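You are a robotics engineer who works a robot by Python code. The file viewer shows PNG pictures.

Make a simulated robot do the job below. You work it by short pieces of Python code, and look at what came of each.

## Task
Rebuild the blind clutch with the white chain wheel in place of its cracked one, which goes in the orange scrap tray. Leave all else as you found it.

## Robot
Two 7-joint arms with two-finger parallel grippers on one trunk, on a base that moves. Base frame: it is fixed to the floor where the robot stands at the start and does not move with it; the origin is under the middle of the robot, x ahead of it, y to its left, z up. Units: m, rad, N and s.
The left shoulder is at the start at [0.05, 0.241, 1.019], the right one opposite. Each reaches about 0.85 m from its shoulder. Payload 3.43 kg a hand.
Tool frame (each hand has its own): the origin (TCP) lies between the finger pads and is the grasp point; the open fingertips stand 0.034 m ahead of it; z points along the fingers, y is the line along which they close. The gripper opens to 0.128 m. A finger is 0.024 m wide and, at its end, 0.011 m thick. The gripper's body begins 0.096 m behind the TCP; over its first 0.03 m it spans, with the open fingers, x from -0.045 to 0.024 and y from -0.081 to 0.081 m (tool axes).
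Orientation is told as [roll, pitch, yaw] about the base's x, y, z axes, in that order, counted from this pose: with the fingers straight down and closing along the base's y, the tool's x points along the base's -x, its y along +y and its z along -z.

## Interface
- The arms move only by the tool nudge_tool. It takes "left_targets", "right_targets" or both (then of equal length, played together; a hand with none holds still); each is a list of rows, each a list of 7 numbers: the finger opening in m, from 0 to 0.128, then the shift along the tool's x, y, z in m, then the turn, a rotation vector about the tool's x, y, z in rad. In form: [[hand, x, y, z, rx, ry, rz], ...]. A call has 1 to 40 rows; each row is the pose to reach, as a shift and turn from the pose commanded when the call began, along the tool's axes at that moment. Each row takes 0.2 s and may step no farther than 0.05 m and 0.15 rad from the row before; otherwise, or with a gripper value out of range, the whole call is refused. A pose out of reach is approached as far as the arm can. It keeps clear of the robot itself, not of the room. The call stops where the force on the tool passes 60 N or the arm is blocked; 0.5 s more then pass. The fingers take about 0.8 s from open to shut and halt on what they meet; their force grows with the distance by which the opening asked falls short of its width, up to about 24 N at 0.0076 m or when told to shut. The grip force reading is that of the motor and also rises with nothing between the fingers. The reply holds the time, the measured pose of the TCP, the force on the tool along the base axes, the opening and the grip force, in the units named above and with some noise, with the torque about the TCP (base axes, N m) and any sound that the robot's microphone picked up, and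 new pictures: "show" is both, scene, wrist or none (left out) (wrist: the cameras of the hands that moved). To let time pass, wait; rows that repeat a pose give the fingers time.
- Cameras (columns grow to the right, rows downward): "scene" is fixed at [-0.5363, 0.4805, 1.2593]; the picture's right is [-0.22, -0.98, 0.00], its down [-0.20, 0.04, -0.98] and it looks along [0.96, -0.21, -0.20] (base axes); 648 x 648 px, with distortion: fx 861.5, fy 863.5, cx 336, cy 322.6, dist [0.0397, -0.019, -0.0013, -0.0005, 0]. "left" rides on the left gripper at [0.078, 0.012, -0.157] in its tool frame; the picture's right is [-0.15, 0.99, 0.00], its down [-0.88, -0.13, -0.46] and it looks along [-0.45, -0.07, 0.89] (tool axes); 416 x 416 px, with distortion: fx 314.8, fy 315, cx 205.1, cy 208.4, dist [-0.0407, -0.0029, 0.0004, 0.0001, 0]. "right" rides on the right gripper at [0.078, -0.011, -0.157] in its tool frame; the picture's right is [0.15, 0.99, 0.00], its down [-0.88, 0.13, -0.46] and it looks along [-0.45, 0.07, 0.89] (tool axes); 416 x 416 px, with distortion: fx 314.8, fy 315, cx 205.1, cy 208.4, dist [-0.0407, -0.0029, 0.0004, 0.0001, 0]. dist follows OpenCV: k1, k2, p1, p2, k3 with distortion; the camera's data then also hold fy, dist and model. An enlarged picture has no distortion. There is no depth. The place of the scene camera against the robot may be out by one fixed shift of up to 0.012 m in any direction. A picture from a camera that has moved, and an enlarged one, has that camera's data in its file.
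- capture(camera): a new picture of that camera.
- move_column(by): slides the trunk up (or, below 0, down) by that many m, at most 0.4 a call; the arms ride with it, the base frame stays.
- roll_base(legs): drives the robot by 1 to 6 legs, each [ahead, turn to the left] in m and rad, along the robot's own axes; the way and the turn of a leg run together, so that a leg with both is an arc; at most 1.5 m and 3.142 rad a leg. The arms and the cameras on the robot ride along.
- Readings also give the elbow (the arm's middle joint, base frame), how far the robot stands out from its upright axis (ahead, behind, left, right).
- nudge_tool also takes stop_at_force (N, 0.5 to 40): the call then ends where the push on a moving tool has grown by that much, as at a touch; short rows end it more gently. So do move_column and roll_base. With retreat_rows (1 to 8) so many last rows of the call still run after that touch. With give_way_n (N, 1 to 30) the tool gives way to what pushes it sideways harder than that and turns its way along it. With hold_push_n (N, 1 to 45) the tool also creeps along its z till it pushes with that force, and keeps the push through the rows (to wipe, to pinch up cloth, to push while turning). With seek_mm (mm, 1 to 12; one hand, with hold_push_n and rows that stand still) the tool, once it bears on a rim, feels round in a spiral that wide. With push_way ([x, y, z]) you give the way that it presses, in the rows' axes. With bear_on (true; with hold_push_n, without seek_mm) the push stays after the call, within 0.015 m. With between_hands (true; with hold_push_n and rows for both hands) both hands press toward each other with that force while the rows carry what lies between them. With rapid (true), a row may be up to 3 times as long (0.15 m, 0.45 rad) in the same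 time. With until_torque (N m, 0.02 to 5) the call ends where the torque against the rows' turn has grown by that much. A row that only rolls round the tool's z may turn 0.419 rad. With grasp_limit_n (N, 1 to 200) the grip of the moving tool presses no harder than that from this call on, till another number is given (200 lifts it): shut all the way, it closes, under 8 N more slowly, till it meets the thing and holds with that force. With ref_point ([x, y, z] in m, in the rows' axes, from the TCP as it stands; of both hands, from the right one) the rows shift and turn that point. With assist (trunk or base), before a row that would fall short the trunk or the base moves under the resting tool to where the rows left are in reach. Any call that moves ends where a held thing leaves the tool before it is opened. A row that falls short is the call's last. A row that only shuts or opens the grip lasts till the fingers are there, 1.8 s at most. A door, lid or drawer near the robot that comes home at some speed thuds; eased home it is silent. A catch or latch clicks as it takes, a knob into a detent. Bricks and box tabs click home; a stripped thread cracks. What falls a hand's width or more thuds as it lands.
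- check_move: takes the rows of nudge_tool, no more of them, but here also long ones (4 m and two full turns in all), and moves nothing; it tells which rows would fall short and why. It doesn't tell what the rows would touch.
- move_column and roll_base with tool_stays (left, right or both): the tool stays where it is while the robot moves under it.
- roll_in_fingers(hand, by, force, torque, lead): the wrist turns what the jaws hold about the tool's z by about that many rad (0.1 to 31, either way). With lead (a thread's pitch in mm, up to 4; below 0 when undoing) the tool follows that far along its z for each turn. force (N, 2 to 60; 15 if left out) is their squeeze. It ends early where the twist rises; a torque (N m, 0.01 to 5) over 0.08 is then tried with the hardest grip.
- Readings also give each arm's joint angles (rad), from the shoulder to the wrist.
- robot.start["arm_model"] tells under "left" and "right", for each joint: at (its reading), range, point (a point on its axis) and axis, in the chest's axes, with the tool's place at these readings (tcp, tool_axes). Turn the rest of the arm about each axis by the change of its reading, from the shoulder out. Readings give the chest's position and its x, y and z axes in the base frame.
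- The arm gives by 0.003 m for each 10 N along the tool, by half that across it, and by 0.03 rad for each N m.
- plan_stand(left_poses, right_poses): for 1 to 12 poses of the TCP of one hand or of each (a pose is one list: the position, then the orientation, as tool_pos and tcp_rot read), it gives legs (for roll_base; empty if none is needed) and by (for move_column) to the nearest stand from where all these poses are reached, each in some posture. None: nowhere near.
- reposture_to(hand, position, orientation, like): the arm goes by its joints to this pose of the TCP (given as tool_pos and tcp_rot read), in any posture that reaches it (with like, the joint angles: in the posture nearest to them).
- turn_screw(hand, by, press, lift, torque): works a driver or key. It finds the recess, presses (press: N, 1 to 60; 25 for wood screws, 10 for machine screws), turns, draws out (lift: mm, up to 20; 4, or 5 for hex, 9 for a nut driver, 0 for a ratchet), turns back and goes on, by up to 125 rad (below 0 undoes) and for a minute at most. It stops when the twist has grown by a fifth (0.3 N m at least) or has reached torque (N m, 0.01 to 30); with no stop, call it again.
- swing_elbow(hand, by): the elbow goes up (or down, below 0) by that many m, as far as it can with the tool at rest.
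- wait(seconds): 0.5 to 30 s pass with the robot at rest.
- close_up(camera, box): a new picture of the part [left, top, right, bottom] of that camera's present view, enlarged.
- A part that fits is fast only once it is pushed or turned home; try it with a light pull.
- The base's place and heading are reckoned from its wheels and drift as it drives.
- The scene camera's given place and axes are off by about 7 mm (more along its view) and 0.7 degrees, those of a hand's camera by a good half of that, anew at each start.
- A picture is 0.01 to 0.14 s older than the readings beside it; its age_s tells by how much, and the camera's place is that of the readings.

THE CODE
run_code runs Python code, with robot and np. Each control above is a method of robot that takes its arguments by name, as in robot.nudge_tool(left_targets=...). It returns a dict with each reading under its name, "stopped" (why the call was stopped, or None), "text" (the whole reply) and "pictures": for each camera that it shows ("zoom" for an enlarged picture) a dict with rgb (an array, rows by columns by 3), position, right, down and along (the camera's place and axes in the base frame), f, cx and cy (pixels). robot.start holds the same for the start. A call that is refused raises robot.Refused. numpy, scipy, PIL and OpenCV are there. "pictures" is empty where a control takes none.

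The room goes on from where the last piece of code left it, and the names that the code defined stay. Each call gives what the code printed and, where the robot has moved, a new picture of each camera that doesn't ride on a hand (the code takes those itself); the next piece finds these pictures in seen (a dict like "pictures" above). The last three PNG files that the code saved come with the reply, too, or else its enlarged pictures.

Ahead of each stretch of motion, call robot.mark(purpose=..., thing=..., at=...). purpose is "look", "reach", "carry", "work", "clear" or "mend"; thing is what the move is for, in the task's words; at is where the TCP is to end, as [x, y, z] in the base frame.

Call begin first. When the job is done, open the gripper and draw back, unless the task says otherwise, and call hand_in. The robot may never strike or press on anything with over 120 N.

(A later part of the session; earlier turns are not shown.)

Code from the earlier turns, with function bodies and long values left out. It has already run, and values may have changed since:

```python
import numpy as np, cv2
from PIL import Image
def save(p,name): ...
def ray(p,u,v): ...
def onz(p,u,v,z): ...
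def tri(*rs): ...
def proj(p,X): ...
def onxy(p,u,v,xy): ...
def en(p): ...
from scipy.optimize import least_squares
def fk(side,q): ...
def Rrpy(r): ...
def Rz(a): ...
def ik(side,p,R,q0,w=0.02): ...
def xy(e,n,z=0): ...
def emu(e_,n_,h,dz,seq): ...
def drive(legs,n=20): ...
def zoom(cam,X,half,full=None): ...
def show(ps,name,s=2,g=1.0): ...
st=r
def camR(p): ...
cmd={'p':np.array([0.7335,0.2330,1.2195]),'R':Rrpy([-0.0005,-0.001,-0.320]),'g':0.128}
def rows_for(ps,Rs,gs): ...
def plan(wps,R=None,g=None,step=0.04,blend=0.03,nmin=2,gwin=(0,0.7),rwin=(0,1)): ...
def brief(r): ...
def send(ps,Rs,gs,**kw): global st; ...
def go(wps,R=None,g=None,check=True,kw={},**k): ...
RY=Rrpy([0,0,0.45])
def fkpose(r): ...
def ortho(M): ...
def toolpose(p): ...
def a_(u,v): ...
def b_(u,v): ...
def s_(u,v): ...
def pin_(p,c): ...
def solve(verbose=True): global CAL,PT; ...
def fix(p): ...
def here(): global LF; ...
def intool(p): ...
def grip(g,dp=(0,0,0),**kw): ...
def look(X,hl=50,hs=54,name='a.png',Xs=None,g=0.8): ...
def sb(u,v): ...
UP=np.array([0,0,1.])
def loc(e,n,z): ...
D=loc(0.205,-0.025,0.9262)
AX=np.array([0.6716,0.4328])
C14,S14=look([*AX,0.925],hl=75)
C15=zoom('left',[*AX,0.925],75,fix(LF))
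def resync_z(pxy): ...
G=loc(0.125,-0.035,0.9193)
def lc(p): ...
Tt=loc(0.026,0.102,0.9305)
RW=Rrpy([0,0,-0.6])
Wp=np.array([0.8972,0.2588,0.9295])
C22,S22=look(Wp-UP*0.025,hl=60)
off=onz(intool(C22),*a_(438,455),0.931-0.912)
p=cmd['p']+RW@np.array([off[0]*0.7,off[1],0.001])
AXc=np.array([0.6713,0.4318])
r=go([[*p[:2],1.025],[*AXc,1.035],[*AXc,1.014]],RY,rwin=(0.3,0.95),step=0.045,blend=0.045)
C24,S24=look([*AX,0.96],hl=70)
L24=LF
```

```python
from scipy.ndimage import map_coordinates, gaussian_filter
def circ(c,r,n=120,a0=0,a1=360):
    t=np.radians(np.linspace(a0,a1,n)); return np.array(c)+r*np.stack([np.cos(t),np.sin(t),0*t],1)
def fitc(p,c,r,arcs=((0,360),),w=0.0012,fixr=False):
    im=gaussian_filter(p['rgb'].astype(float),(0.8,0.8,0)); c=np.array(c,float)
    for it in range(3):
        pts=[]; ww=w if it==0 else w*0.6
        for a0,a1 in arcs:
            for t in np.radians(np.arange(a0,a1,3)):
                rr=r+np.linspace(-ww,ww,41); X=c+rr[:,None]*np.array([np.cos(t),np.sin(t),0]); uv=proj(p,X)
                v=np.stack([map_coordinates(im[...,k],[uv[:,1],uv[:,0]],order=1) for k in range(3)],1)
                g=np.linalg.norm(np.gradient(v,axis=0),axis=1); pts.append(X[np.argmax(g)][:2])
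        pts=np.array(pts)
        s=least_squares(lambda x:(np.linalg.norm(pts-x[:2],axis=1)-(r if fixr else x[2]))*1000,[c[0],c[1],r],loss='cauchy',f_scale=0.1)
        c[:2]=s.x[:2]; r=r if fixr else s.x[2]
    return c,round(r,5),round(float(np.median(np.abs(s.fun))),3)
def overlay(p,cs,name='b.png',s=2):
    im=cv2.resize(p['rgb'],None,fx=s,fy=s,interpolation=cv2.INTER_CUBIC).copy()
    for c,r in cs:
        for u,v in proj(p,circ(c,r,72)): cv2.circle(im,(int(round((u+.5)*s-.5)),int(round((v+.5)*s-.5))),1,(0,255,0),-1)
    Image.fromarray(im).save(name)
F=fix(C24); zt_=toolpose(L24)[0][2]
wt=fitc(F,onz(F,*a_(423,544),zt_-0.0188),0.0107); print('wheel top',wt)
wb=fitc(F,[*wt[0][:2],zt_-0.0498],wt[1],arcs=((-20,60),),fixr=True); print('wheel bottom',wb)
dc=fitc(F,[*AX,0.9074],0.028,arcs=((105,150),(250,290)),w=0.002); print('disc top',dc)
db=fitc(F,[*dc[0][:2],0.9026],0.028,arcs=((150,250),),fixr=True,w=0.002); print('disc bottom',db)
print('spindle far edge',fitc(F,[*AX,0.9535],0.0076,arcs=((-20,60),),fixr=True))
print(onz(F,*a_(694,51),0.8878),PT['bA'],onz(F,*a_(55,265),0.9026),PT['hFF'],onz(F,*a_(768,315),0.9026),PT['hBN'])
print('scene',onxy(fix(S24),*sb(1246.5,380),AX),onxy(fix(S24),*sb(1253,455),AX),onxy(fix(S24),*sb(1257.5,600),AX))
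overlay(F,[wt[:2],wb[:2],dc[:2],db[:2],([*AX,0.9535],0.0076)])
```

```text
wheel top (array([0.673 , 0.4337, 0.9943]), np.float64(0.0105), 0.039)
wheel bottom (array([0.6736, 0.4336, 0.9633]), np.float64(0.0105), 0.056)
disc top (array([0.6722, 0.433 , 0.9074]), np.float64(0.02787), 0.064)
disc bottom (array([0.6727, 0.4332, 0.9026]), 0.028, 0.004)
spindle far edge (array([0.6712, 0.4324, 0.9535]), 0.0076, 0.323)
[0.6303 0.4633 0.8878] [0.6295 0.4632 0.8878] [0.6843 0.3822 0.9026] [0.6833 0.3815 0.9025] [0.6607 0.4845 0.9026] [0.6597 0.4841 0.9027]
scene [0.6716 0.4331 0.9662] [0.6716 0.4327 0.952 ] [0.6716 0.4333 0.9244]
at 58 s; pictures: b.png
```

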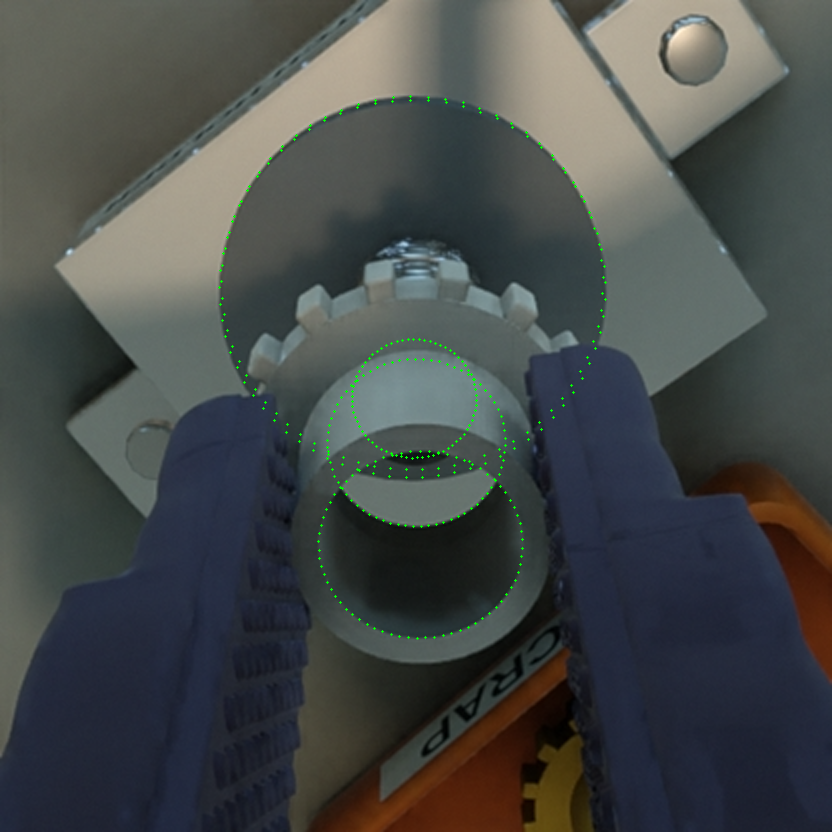

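```python
p=cmd['p']+np.array([-0.0009,-0.0003,0])
r=go([p-UP*0.006,p-UP*0.030],step=0.01,blend=0.003)
C25,S25=look([*AX,0.935],hl=70); L25=LF
def meas_wheel(C):
    F=fix(C); t,R=toolpose(C); t0,R0_=toolpose(L24)
    w=t+R@(R0_.T@(wt[0]-t0)); a=fitc(F,w,0.0105,arcs=((-60,110),),fixr=True)
    d=fitc(F,[*AX,0.9074],0.0279,arcs=((125,160),(245,280)),w=0.002,fixr=True); d2=fitc(F,[*d[0][:2],0.9026],0.0279,arcs=((150,250),),w=0.002,fixr=True)
    print('wheel',w,a,'disc',d,d2)
meas_wheel(C25)
```

```text
t 59.2 pos [0.6704, 0.4346, 0.9853] rot [0.0, 0.0, 0.447] F [-0.5, 1.2, 0.2] T [-0.01, 0.0, -0.01] gap 0.0258 24.4 stop None
  >> ["left joints allow a turn about the tool's z of: [4.014, -1.92]"]
cam [0.6705 0.432  0.9851] [0.     0.001  0.4439] | fk [0.6707 0.4326 0.9851] | read [0.6704 0.4346 0.9853] | cmd [0.6704 0.4315 0.984 ] [0.   0.   0.45]
wheel [0.6721 0.4328 0.9663] (array([0.6721, 0.4327, 0.9663]), 0.0105, 0.036) disc (array([0.6714, 0.4311, 0.9074]), 0.0279, 0.115) (array([0.6719, 0.4312, 0.9026]), 0.0279, 0.03)
at 59 s; pictures: scene, a.png
```

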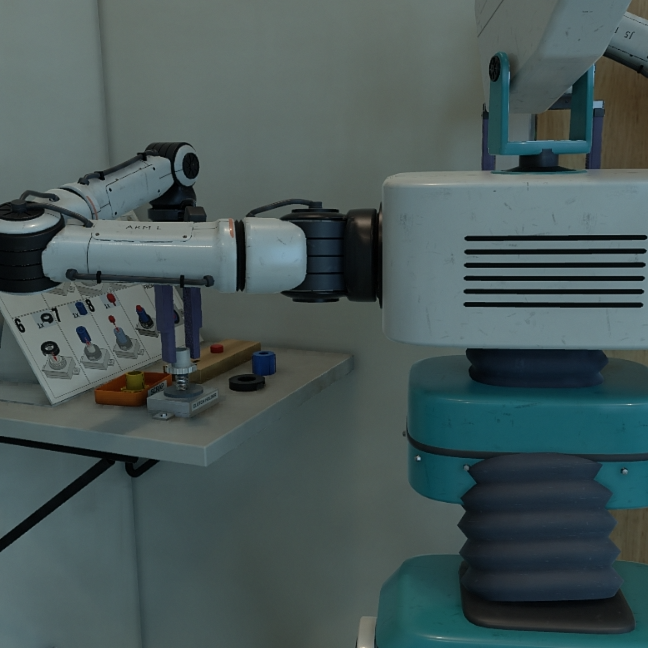

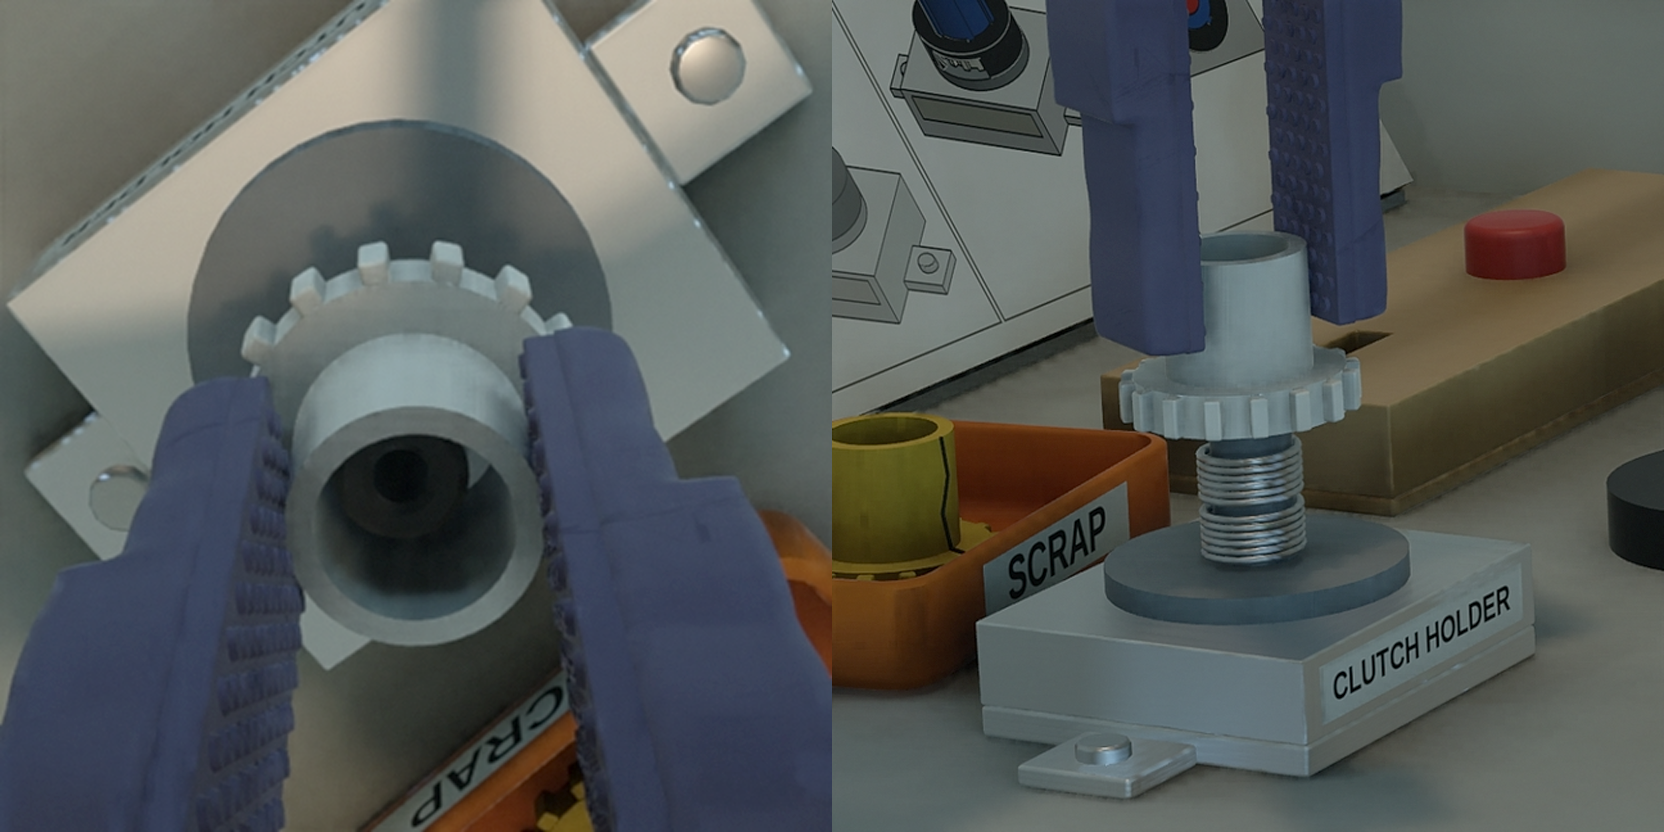

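```python
p=cmd['p']+np.array([-0.0005,-0.0013,0])
ps=[p-UP*z for z in (0.001,0.003,0.006,0.009,0.013,0.017,0.021,0.024,0.0265,0.0285,0.030)]
r=send(ps,[RY]*len(ps),[0]*len(ps),stop_at_force=5)
if r['stopped']: resync_z(p)
C26,S26=look([*AX,0.93],hl=70); L26=LF
meas_wheel(C26)
```

```text
t 61.6 pos [0.6695, 0.4325, 0.957] rot [0.002, -0.001, 0.447] F [0.4, 0.0, 4.2] T [0.06, 0.01, 0.01] gap 0.0258 24.1 stop None
  >> ["left joints allow a turn about the tool's z of: [4.014, -1.92]"]
cam [0.6709 0.431  0.9574] [ 0.0008 -0.0021  0.4445] | fk [0.6697 0.4309 0.9575] | read [0.6695 0.4325 0.957 ] | cmd [0.6699 0.4302 0.954 ] [0.   0.   0.45]
wheel [0.6726 0.4318 0.9386] (array([0.6727, 0.4318, 0.9386]), 0.0105, 0.214) disc (array([0.6722, 0.4319, 0.9074]), 0.0279, 0.128) (array([0.6728, 0.432 , 0.9026]), 0.0279, 0.042)
at 62 s; pictures: scene, a.png
```

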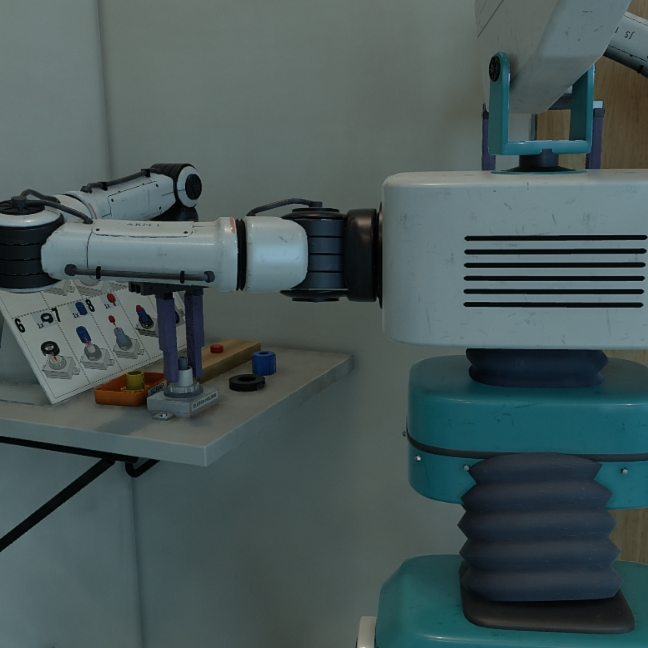

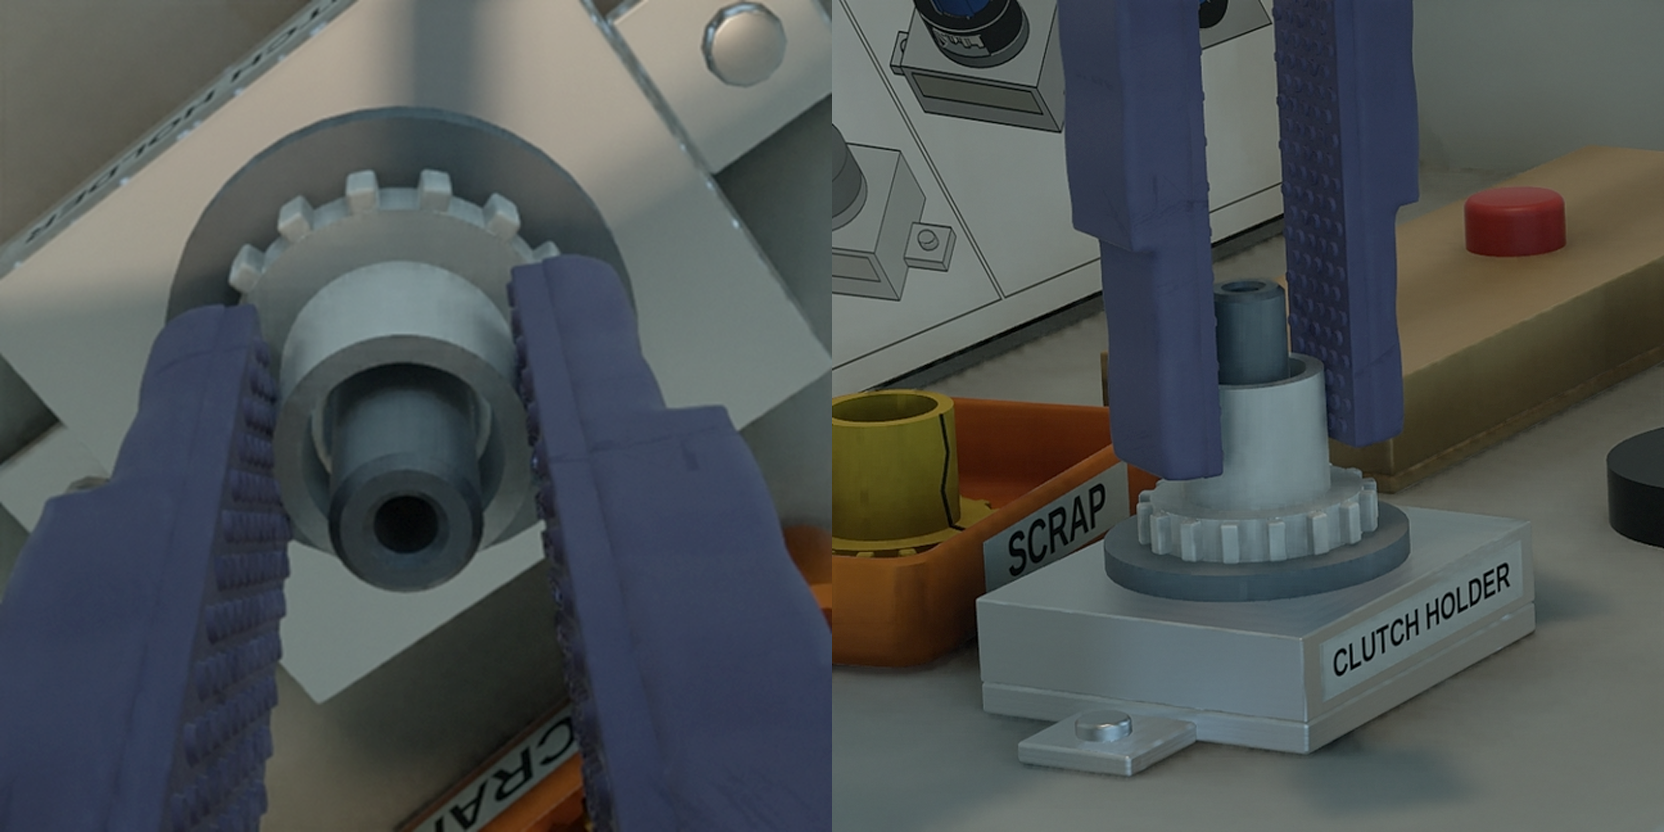

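```python
robot.mark(purpose='clear',thing='white chain wheel',at=list(cmd['p']+UP*0.05))
grip(0.044)
robot.mark(purpose='reach',thing='black cover ring',at=[0.7525,0.3315,0.9185])
Gc=np.array([0.7520,0.3308,0.9182])
r=go([[*cmd['p'][:2],1.015],[*Gc[:2],1.012],Gc],g=0.074,gwin=(0.05,1),step=0.04,blend=0.028)
C27,S27=look(G-UP*0.025,hl=75); L27=LF
F=fix(C27); t,R=toolpose(L27)
rc=fitc(F,[0.7525,0.3315,0.8938],0.0282,arcs=((-20,70),(150,180),(235,260)),w=0.003); print(rc,R.T@(rc[0]-t))
```

```text
t 62.6 pos [0.6709, 0.4324, 0.9568] rot [-0.006, 0.002, 0.448] F [-0.1, 0.4, -0.1] T [0.02, -0.02, -0.01] gap 0.0438 0.1 stop None
  >> ["left joints allow a turn about the tool's z of: [4.014, -1.92]"]
t 64.8 pos [0.7517, 0.3335, 0.9171] rot [-0.005, 0.002, 0.448] F [0.3, 0.4, 0.1] T [0.01, -0.01, 0.0] gap 0.0741 0.1 stop None
  >> ["left joints allow a turn about the tool's z of: [4.363, -1.571]"]
cam [0.7522 0.3342 0.9192] [-0.0027  0.0036  0.4485] | fk [0.7523 0.3335 0.9184] | read [0.7517 0.3335 0.9171] | cmd [0.752  0.3308 0.9182] [0.   0.   0.45]
(array([0.7527, 0.3331, 0.8938]), np.float64(0.02792), 0.01) [-0.0001 -0.0012  0.0254]
at 65 s; pictures: scene, a.png
```

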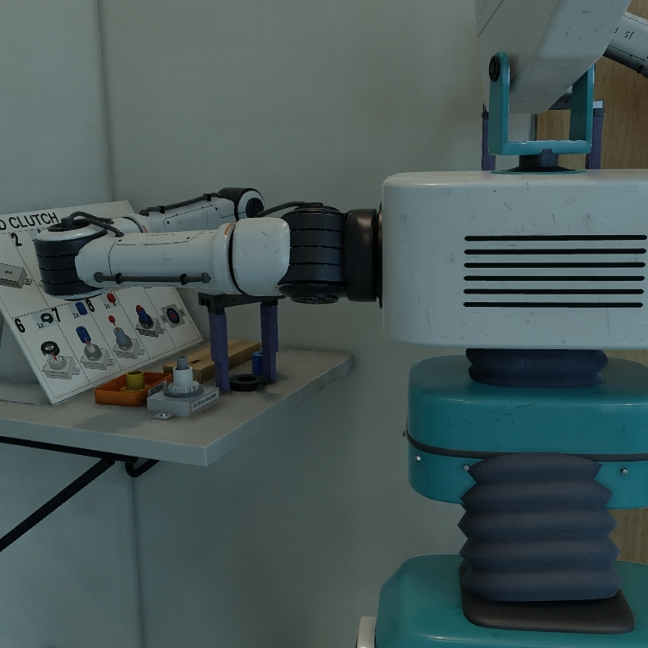

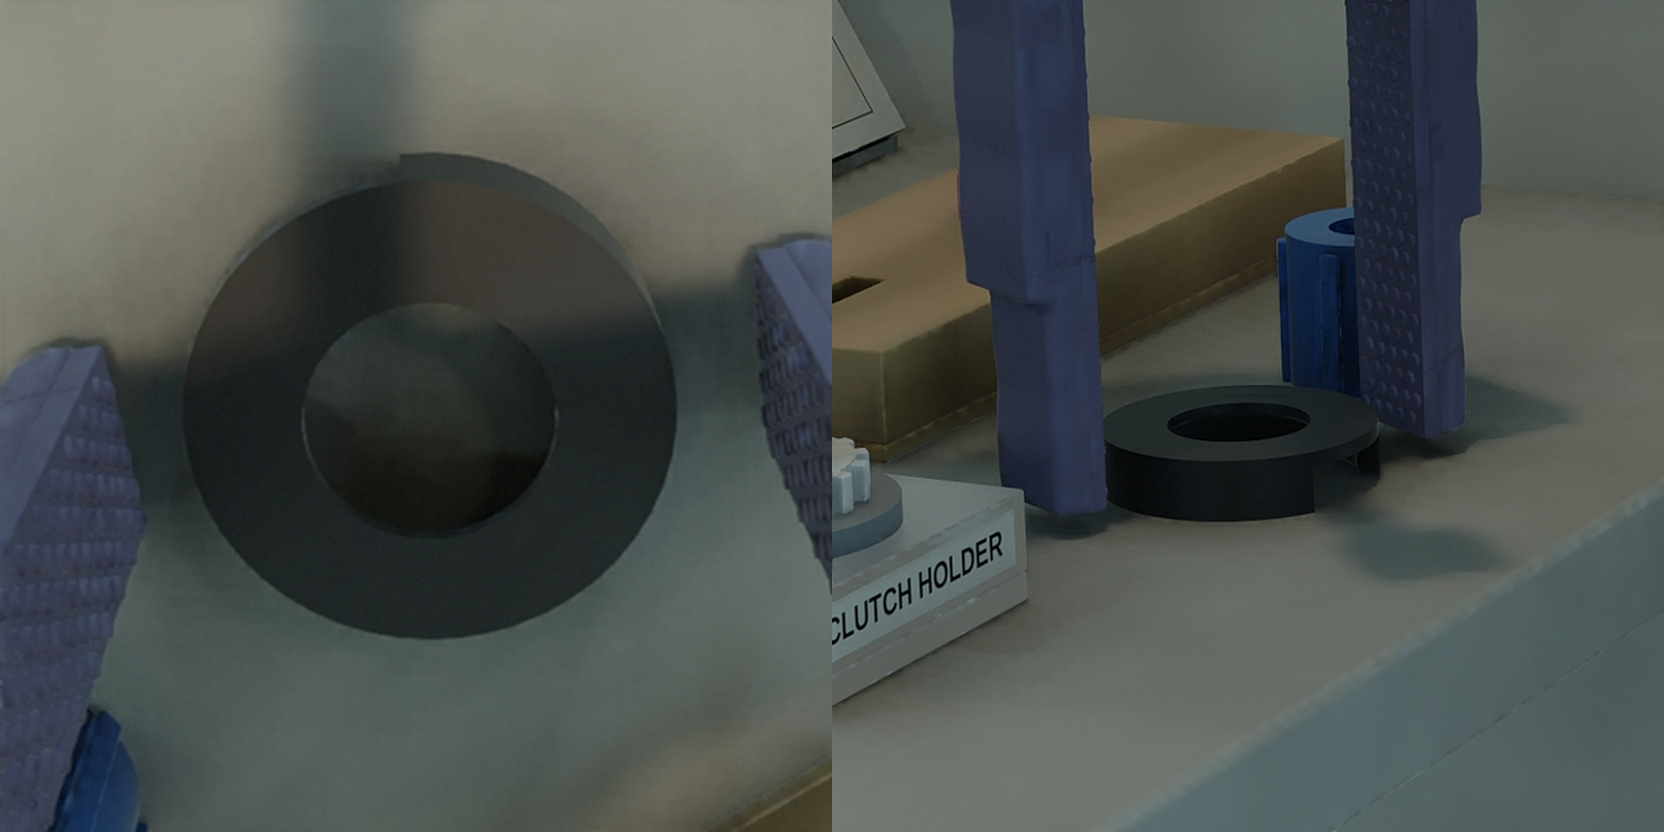

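```python
cmd['p']=cmd['p']+np.array([0.0003,0.0015,0]); cmd['R']=Rrpy([-0.0015,0.001,0.448])
p=cmd['p']+RY@np.array([0,-0.001,0])
send([p,p],[RY,RY],[0.064,0])
assert 0.05<st['left_finger_gap']<0.06
robot.mark(purpose='carry',thing='black cover ring onto the white wheel',at=[*AX,0.945])
AXc=np.array([0.6716,0.4322])
r=go([[*p[:2],1.015],[*AXc,1.018],[*AXc,0.972]],step=0.032,blend=0.024)
C28,S28=look([*AX,0.935],hl=75); L28=LF
def meas_ring(C):
    F=fix(C); t,R=toolpose(C)
    a=fitc(F,t+R@np.array([0,0,0.025]),0.0279,arcs=((-20,70),(150,180),(235,260)),w=0.002)
    s=fitc(F,[*AX,0.9535],0.0076,arcs=((-60,110),),w=0.002)
    print('ring',a,'spindle',s,'diff',a[0]-s[0]); overlay(F,[a[:2],s[:2]])
meas_ring(C28)
F=fix(C15); t,R=toolpose(C15); print('as found',fitc(F,[*AX,0.9205],0.0279,arcs=((-20,70),(150,180),(235,260)),w=0.002),fitc(F,[*AX,0.9535],0.0076,arcs=((-60,110),),w=0.002))
```

```text
t 66.0 pos [0.7523, 0.3319, 0.9204] rot [0.0, -0.003, 0.451] F [0.2, 0.4, -0.1] T [0.03, 0.01, 0.02] gap 0.0556 24.1 stop None
  >> ["left joints allow a turn about the tool's z of: [4.363, -1.571]"]
t 68.4 pos [0.6715, 0.4321, 0.9758] rot [0.003, 0.003, 0.451] F [0.3, 0.1, -0.5] T [0.02, 0.0, 0.0] gap 0.0556 24.8 stop None
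  >> ["left joints allow a turn about the tool's z of: [4.014, -1.92]"]
cam [0.6719 0.4325 0.9752] [0.0036 0.0003 0.4493] | fk [0.6717 0.432  0.9751] | read [0.6715 0.4321 0.9758] | cmd [0.6716 0.4322 0.972 ] [0.   0.   0.45]
ring (array([0.6715, 0.4325, 0.9502]), np.float64(0.02771), 0.051) spindle (array([0.6719, 0.4329, 0.9535]), np.float64(0.00753), 0.059) diff [-0.0003 -0.0004 -0.0033]
as found (array([0.6705, 0.4323, 0.9205]), np.float64(0.02912), 0.169) (array([0.6733, 0.433 , 0.9535]), np.float64(0.00755), 0.503)
at 68 s; pictures: scene, a.png, b.png
```

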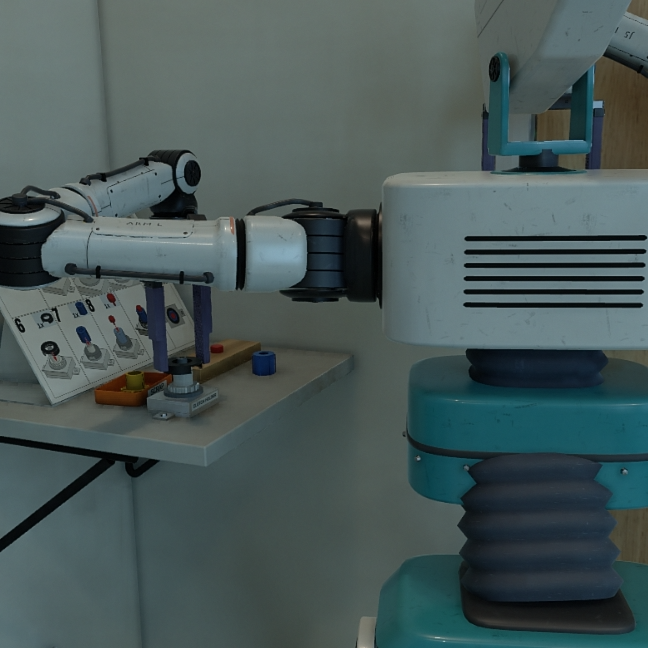

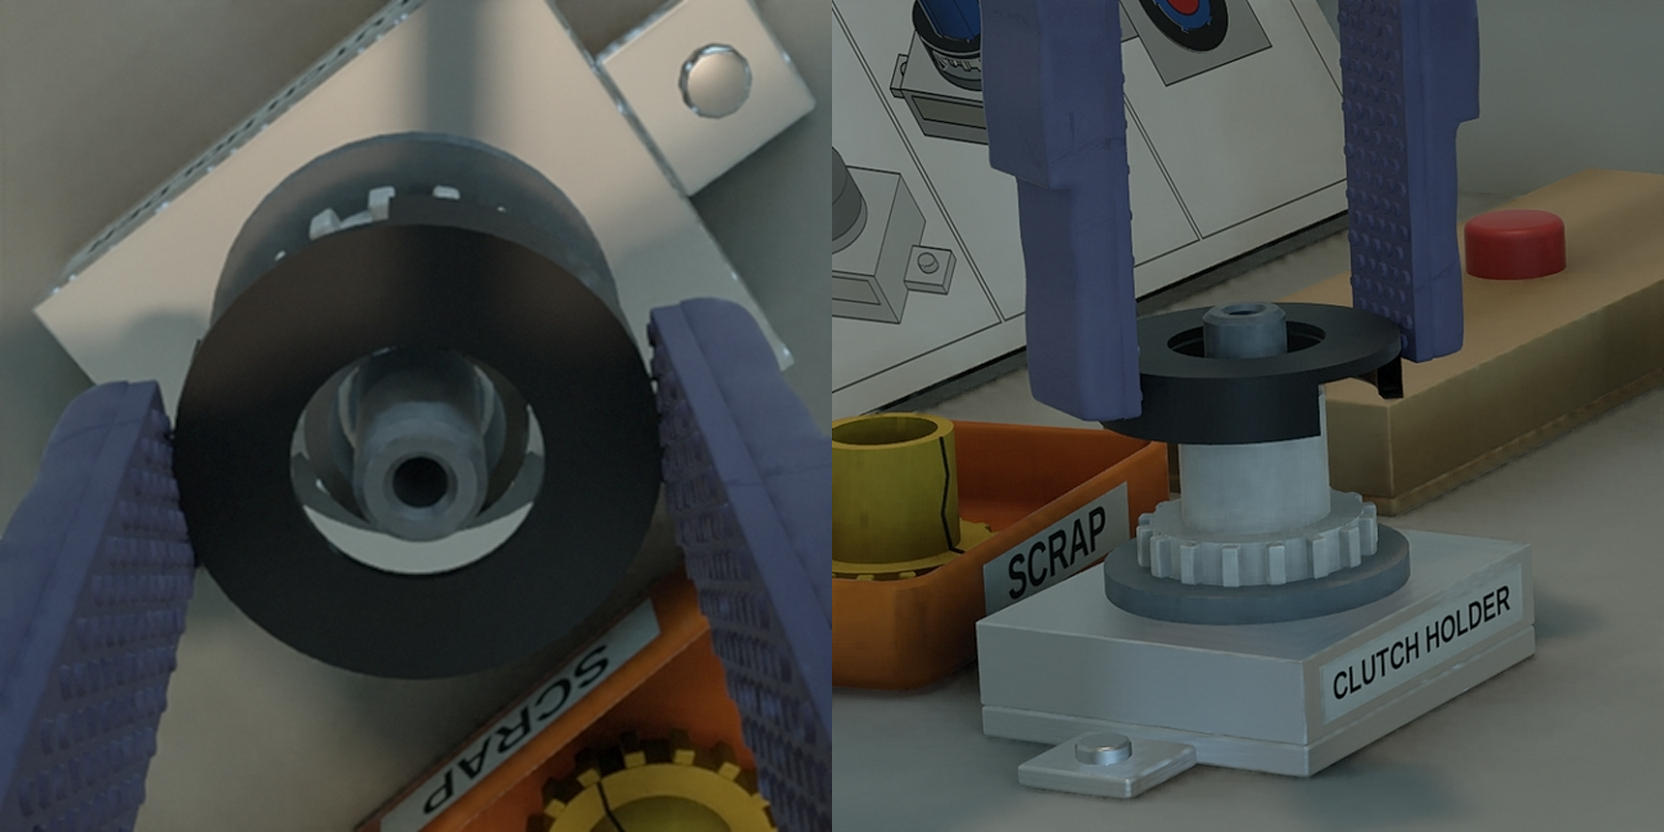

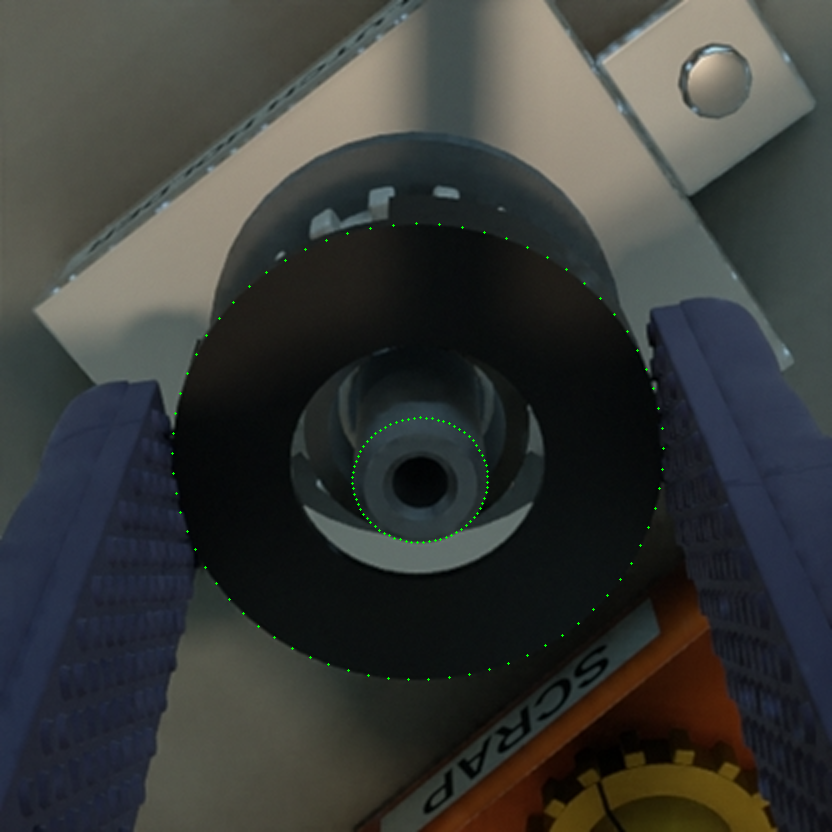

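```python
p=cmd['p'].copy()
ps=[p-UP*z for z in (0.003,0.006,0.009,0.012,0.016,0.020,0.023,0.026,0.028,0.030,0.0315)]
r=send(ps,[RY]*len(ps),[0]*len(ps),stop_at_force=6)
if r['stopped']: resync_z(p)
C29,S29=look([*AX,0.925],hl=75); L29=LF
```

```text
t 71.2 pos [0.6709, 0.4332, 0.946] rot [0.001, 0.001, 0.451] F [1.2, 0.4, 1.2] T [0.0, -0.06, 0.0] gap 0.0556 23.8 stop stopped in row 11 (left hand): the force on the tool changed by as much as was asked; the commanded pose now lies on the row's line, as far along as the tool got
  >> ["left joints allow a turn about the tool's z of: [4.014, -1.92]", 'heard: snap', "stopped in row 11 (left hand): the force on the tool changed by as much as was asked; the commanded pose now lies on the row's line, as far along as the tool got"]
cam [0.6725 0.4331 0.9479] [ 0.0023 -0.0013  0.4502] | fk [0.6716 0.4321 0.9465] | read [0.6709 0.4332 0.946 ] | cmd [0.6709 0.4332 0.946 ] [0.   0.   0.45]
cam [0.6725 0.4331 0.9479] [ 0.0023 -0.0013  0.4502] | fk [0.6716 0.4321 0.9465] | read [0.6709 0.4332 0.946 ] | cmd [0.6716 0.4322 0.9468] [0.   0.   0.45]
at 71 s; pictures: scene, a.png
```

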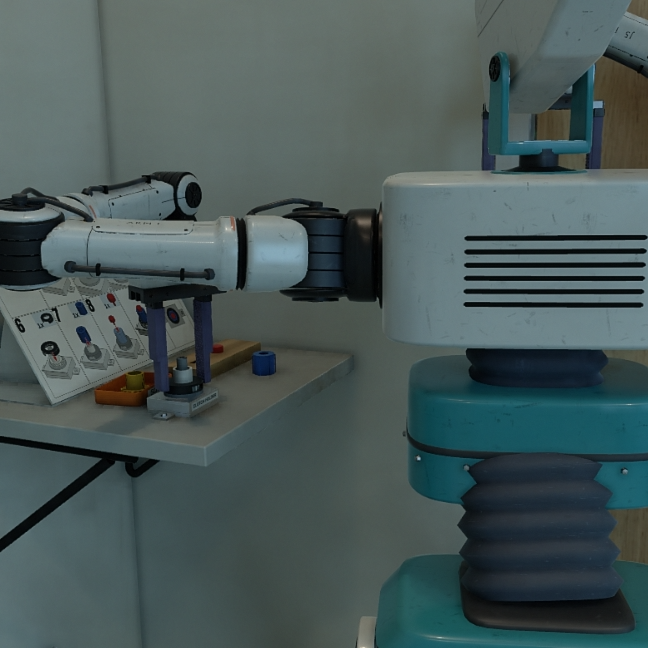

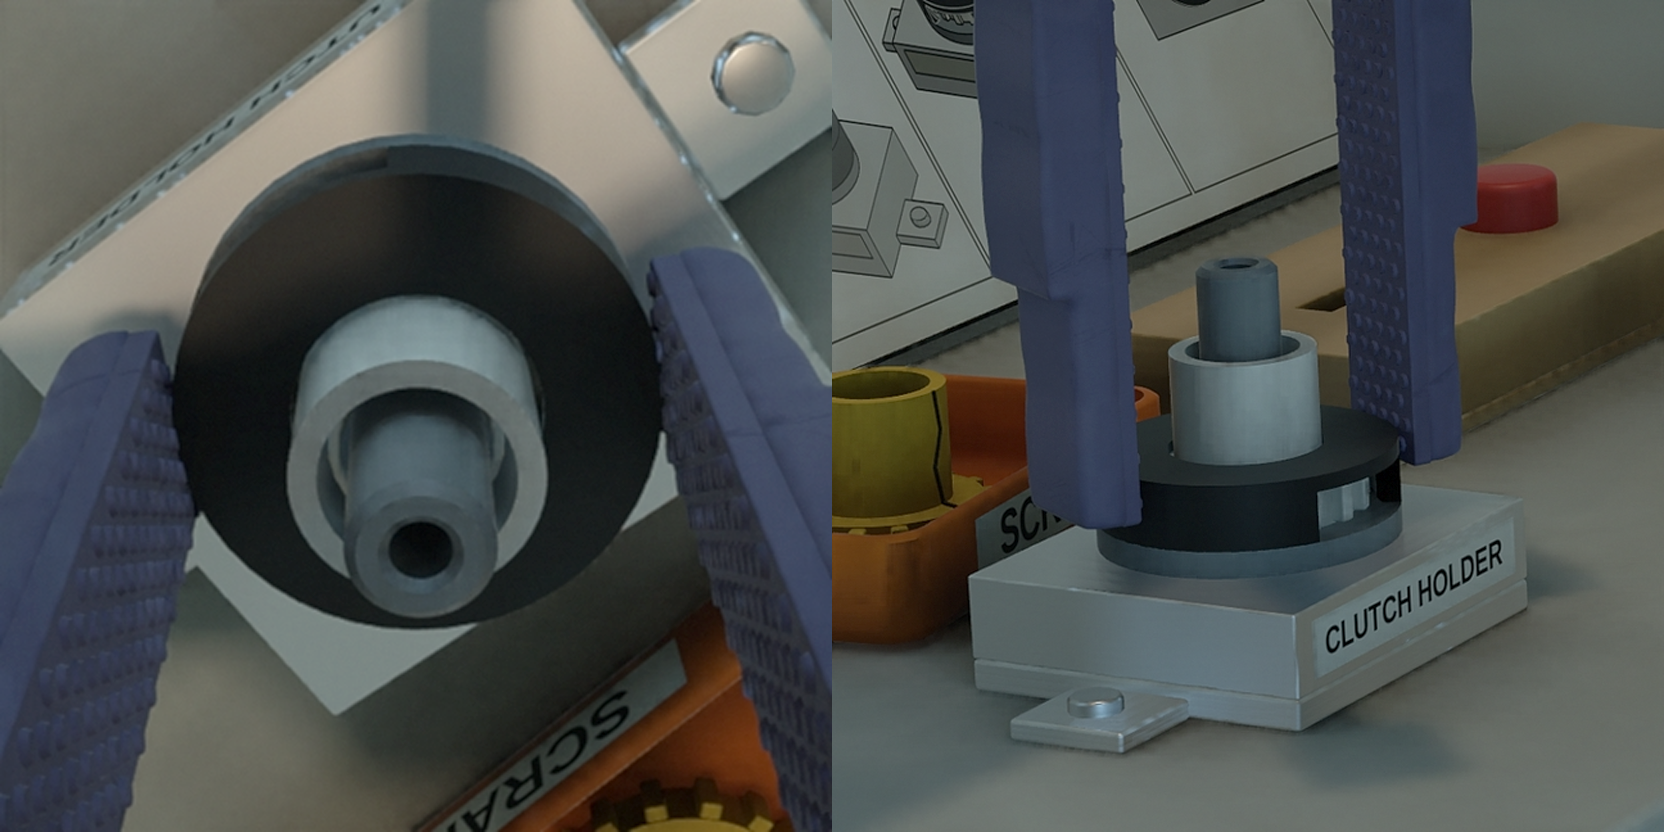

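```python
robot.mark(purpose='work',thing='black cover ring: check the snap fit with a light pull',at=[*AX,0.948])
p=cmd['p'].copy()
r=send([p+UP*0.001,p+UP*0.0018,p+UP*0.0018],[RY]*3,[0]*3)
C30,S30=look([*AX,0.925],hl=75); L30=LF
def crop(S,b,s=3): return cv2.resize(S['rgb'][b[1]:b[3],b[0]:b[2]],None,fx=s,fy=s,interpolation=cv2.INTER_CUBIC)
show([crop(S,(280,300,460,470)) for S in (S14,S29,S30)],'b.png',s=1,g=0.6)
```

```text
t 71.8 pos [0.6709, 0.4332, 0.946] rot [0.003, 0.001, 0.451] F [1.0, 1.7, -2.9] T [0.01, -0.07, 0.03] gap 0.0556 24.4 stop None
  >> ["left joints allow a turn about the tool's z of: [4.014, -1.92]"]
cam [0.6725 0.433  0.9479] [ 0.0031 -0.0018  0.4504] | fk [0.6718 0.4319 0.9467] | read [0.6709 0.4332 0.946 ] | cmd [0.6716 0.4322 0.9486] [0.   0.   0.45]
at 72 s; pictures: scene, a.png, b.png
```

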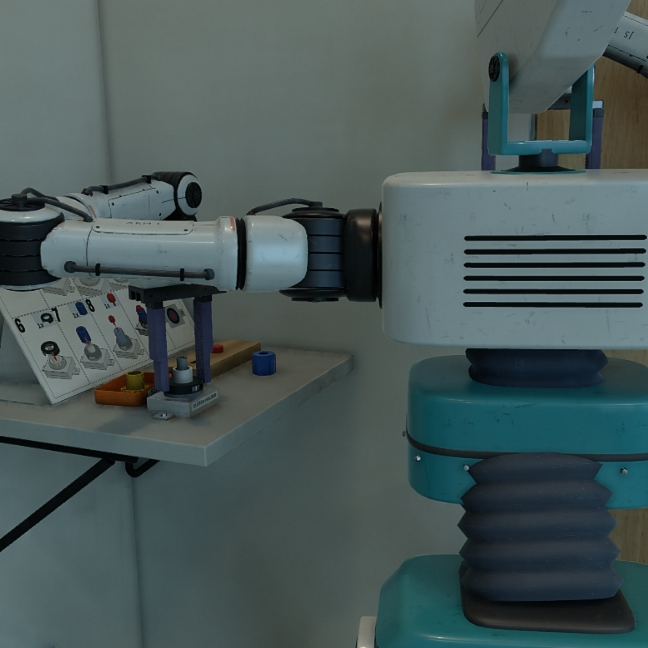

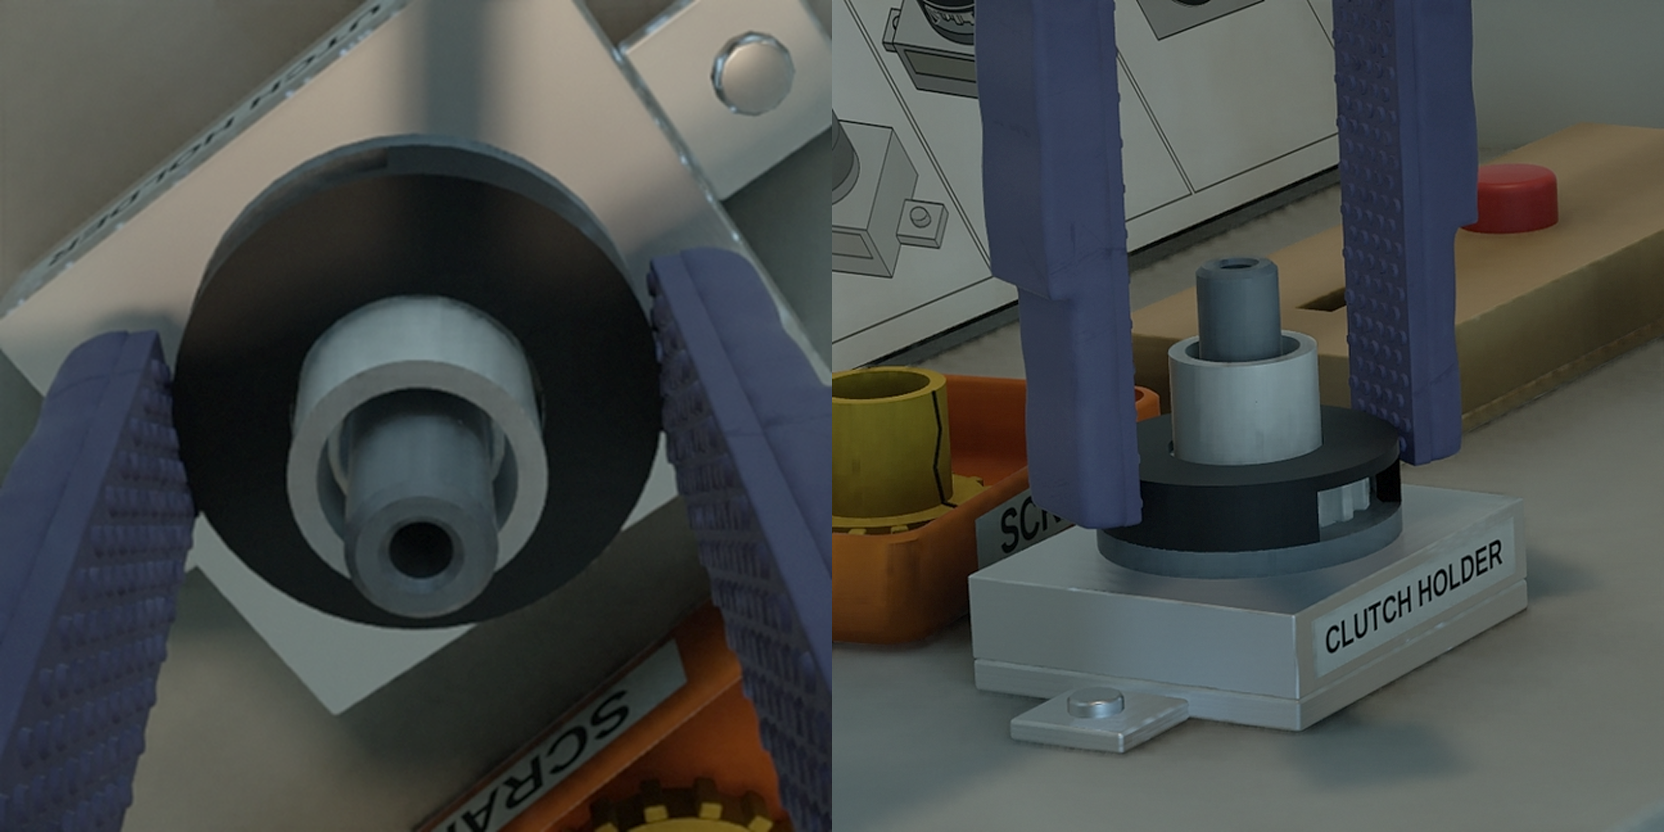

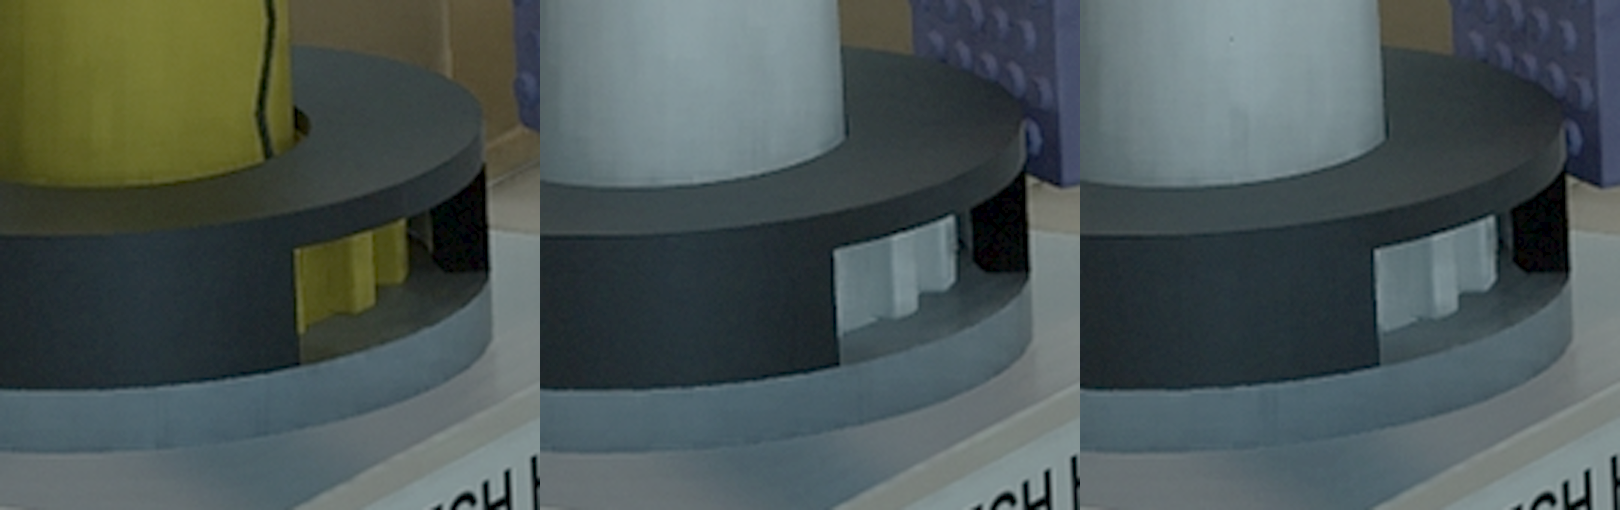

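```python
robot.mark(purpose='clear',thing='black cover ring',at=list(cmd['p']+UP*0.05))
grip(0.072)
robot.mark(purpose='reach',thing='blue drum',at=[0.8245,0.2945,0.926])
Dc=np.array([0.8248,0.2940,0.926])
r=go([[*cmd['p'][:2],1.016],[*Dc[:2],1.0],Dc],g=0.058,gwin=(0.3,1),step=0.045,blend=0.028)
C31,S31=look(D-UP*0.025,hl=60); L31=LF
F=fix(C31); t,R=toolpose(L31)
dr=fitc(F,[0.8255,0.2955,0.9145],0.0178,arcs=((-40,90),(150,260)),w=0.003); dh=fitc(F,dr[0],0.0082,w=0.002); print(dr,dh,R.T@(dh[0]-t))
```

```text
t 72.7 pos [0.6712, 0.4308, 0.9467] rot [0.001, 0.001, 0.451] F [0.2, -0.1, -0.6] T [0.0, -0.02, 0.01] gap 0.0722 0.1 stop None
  >> ["left joints allow a turn about the tool's z of: [4.014, -1.92]"]
t 75.1 pos [0.8232, 0.2931, 0.9243] rot [0.003, 0.003, 0.451] F [-0.4, 0.0, -0.6] T [-0.01, 0.01, 0.0] gap 0.0583 0.0 stop None
  >> ["left joints allow a turn about the tool's z of: [4.189, -1.571]"]
cam [0.8243 0.2928 0.9256] [0.0044 0.0003 0.4501] | fk [0.8239 0.2933 0.9255] | read [0.8232 0.2931 0.9243] | cmd [0.8248 0.294  0.926 ] [0.   0.   0.45]
(array([0.8255, 0.2944, 0.9145]), np.float64(0.01741), 0.081) (array([0.8256, 0.2944, 0.9145]), np.float64(0.00816), 0.057) [-0.0019  0.0009  0.0111]
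at 75 s; pictures: scene, a.png
```

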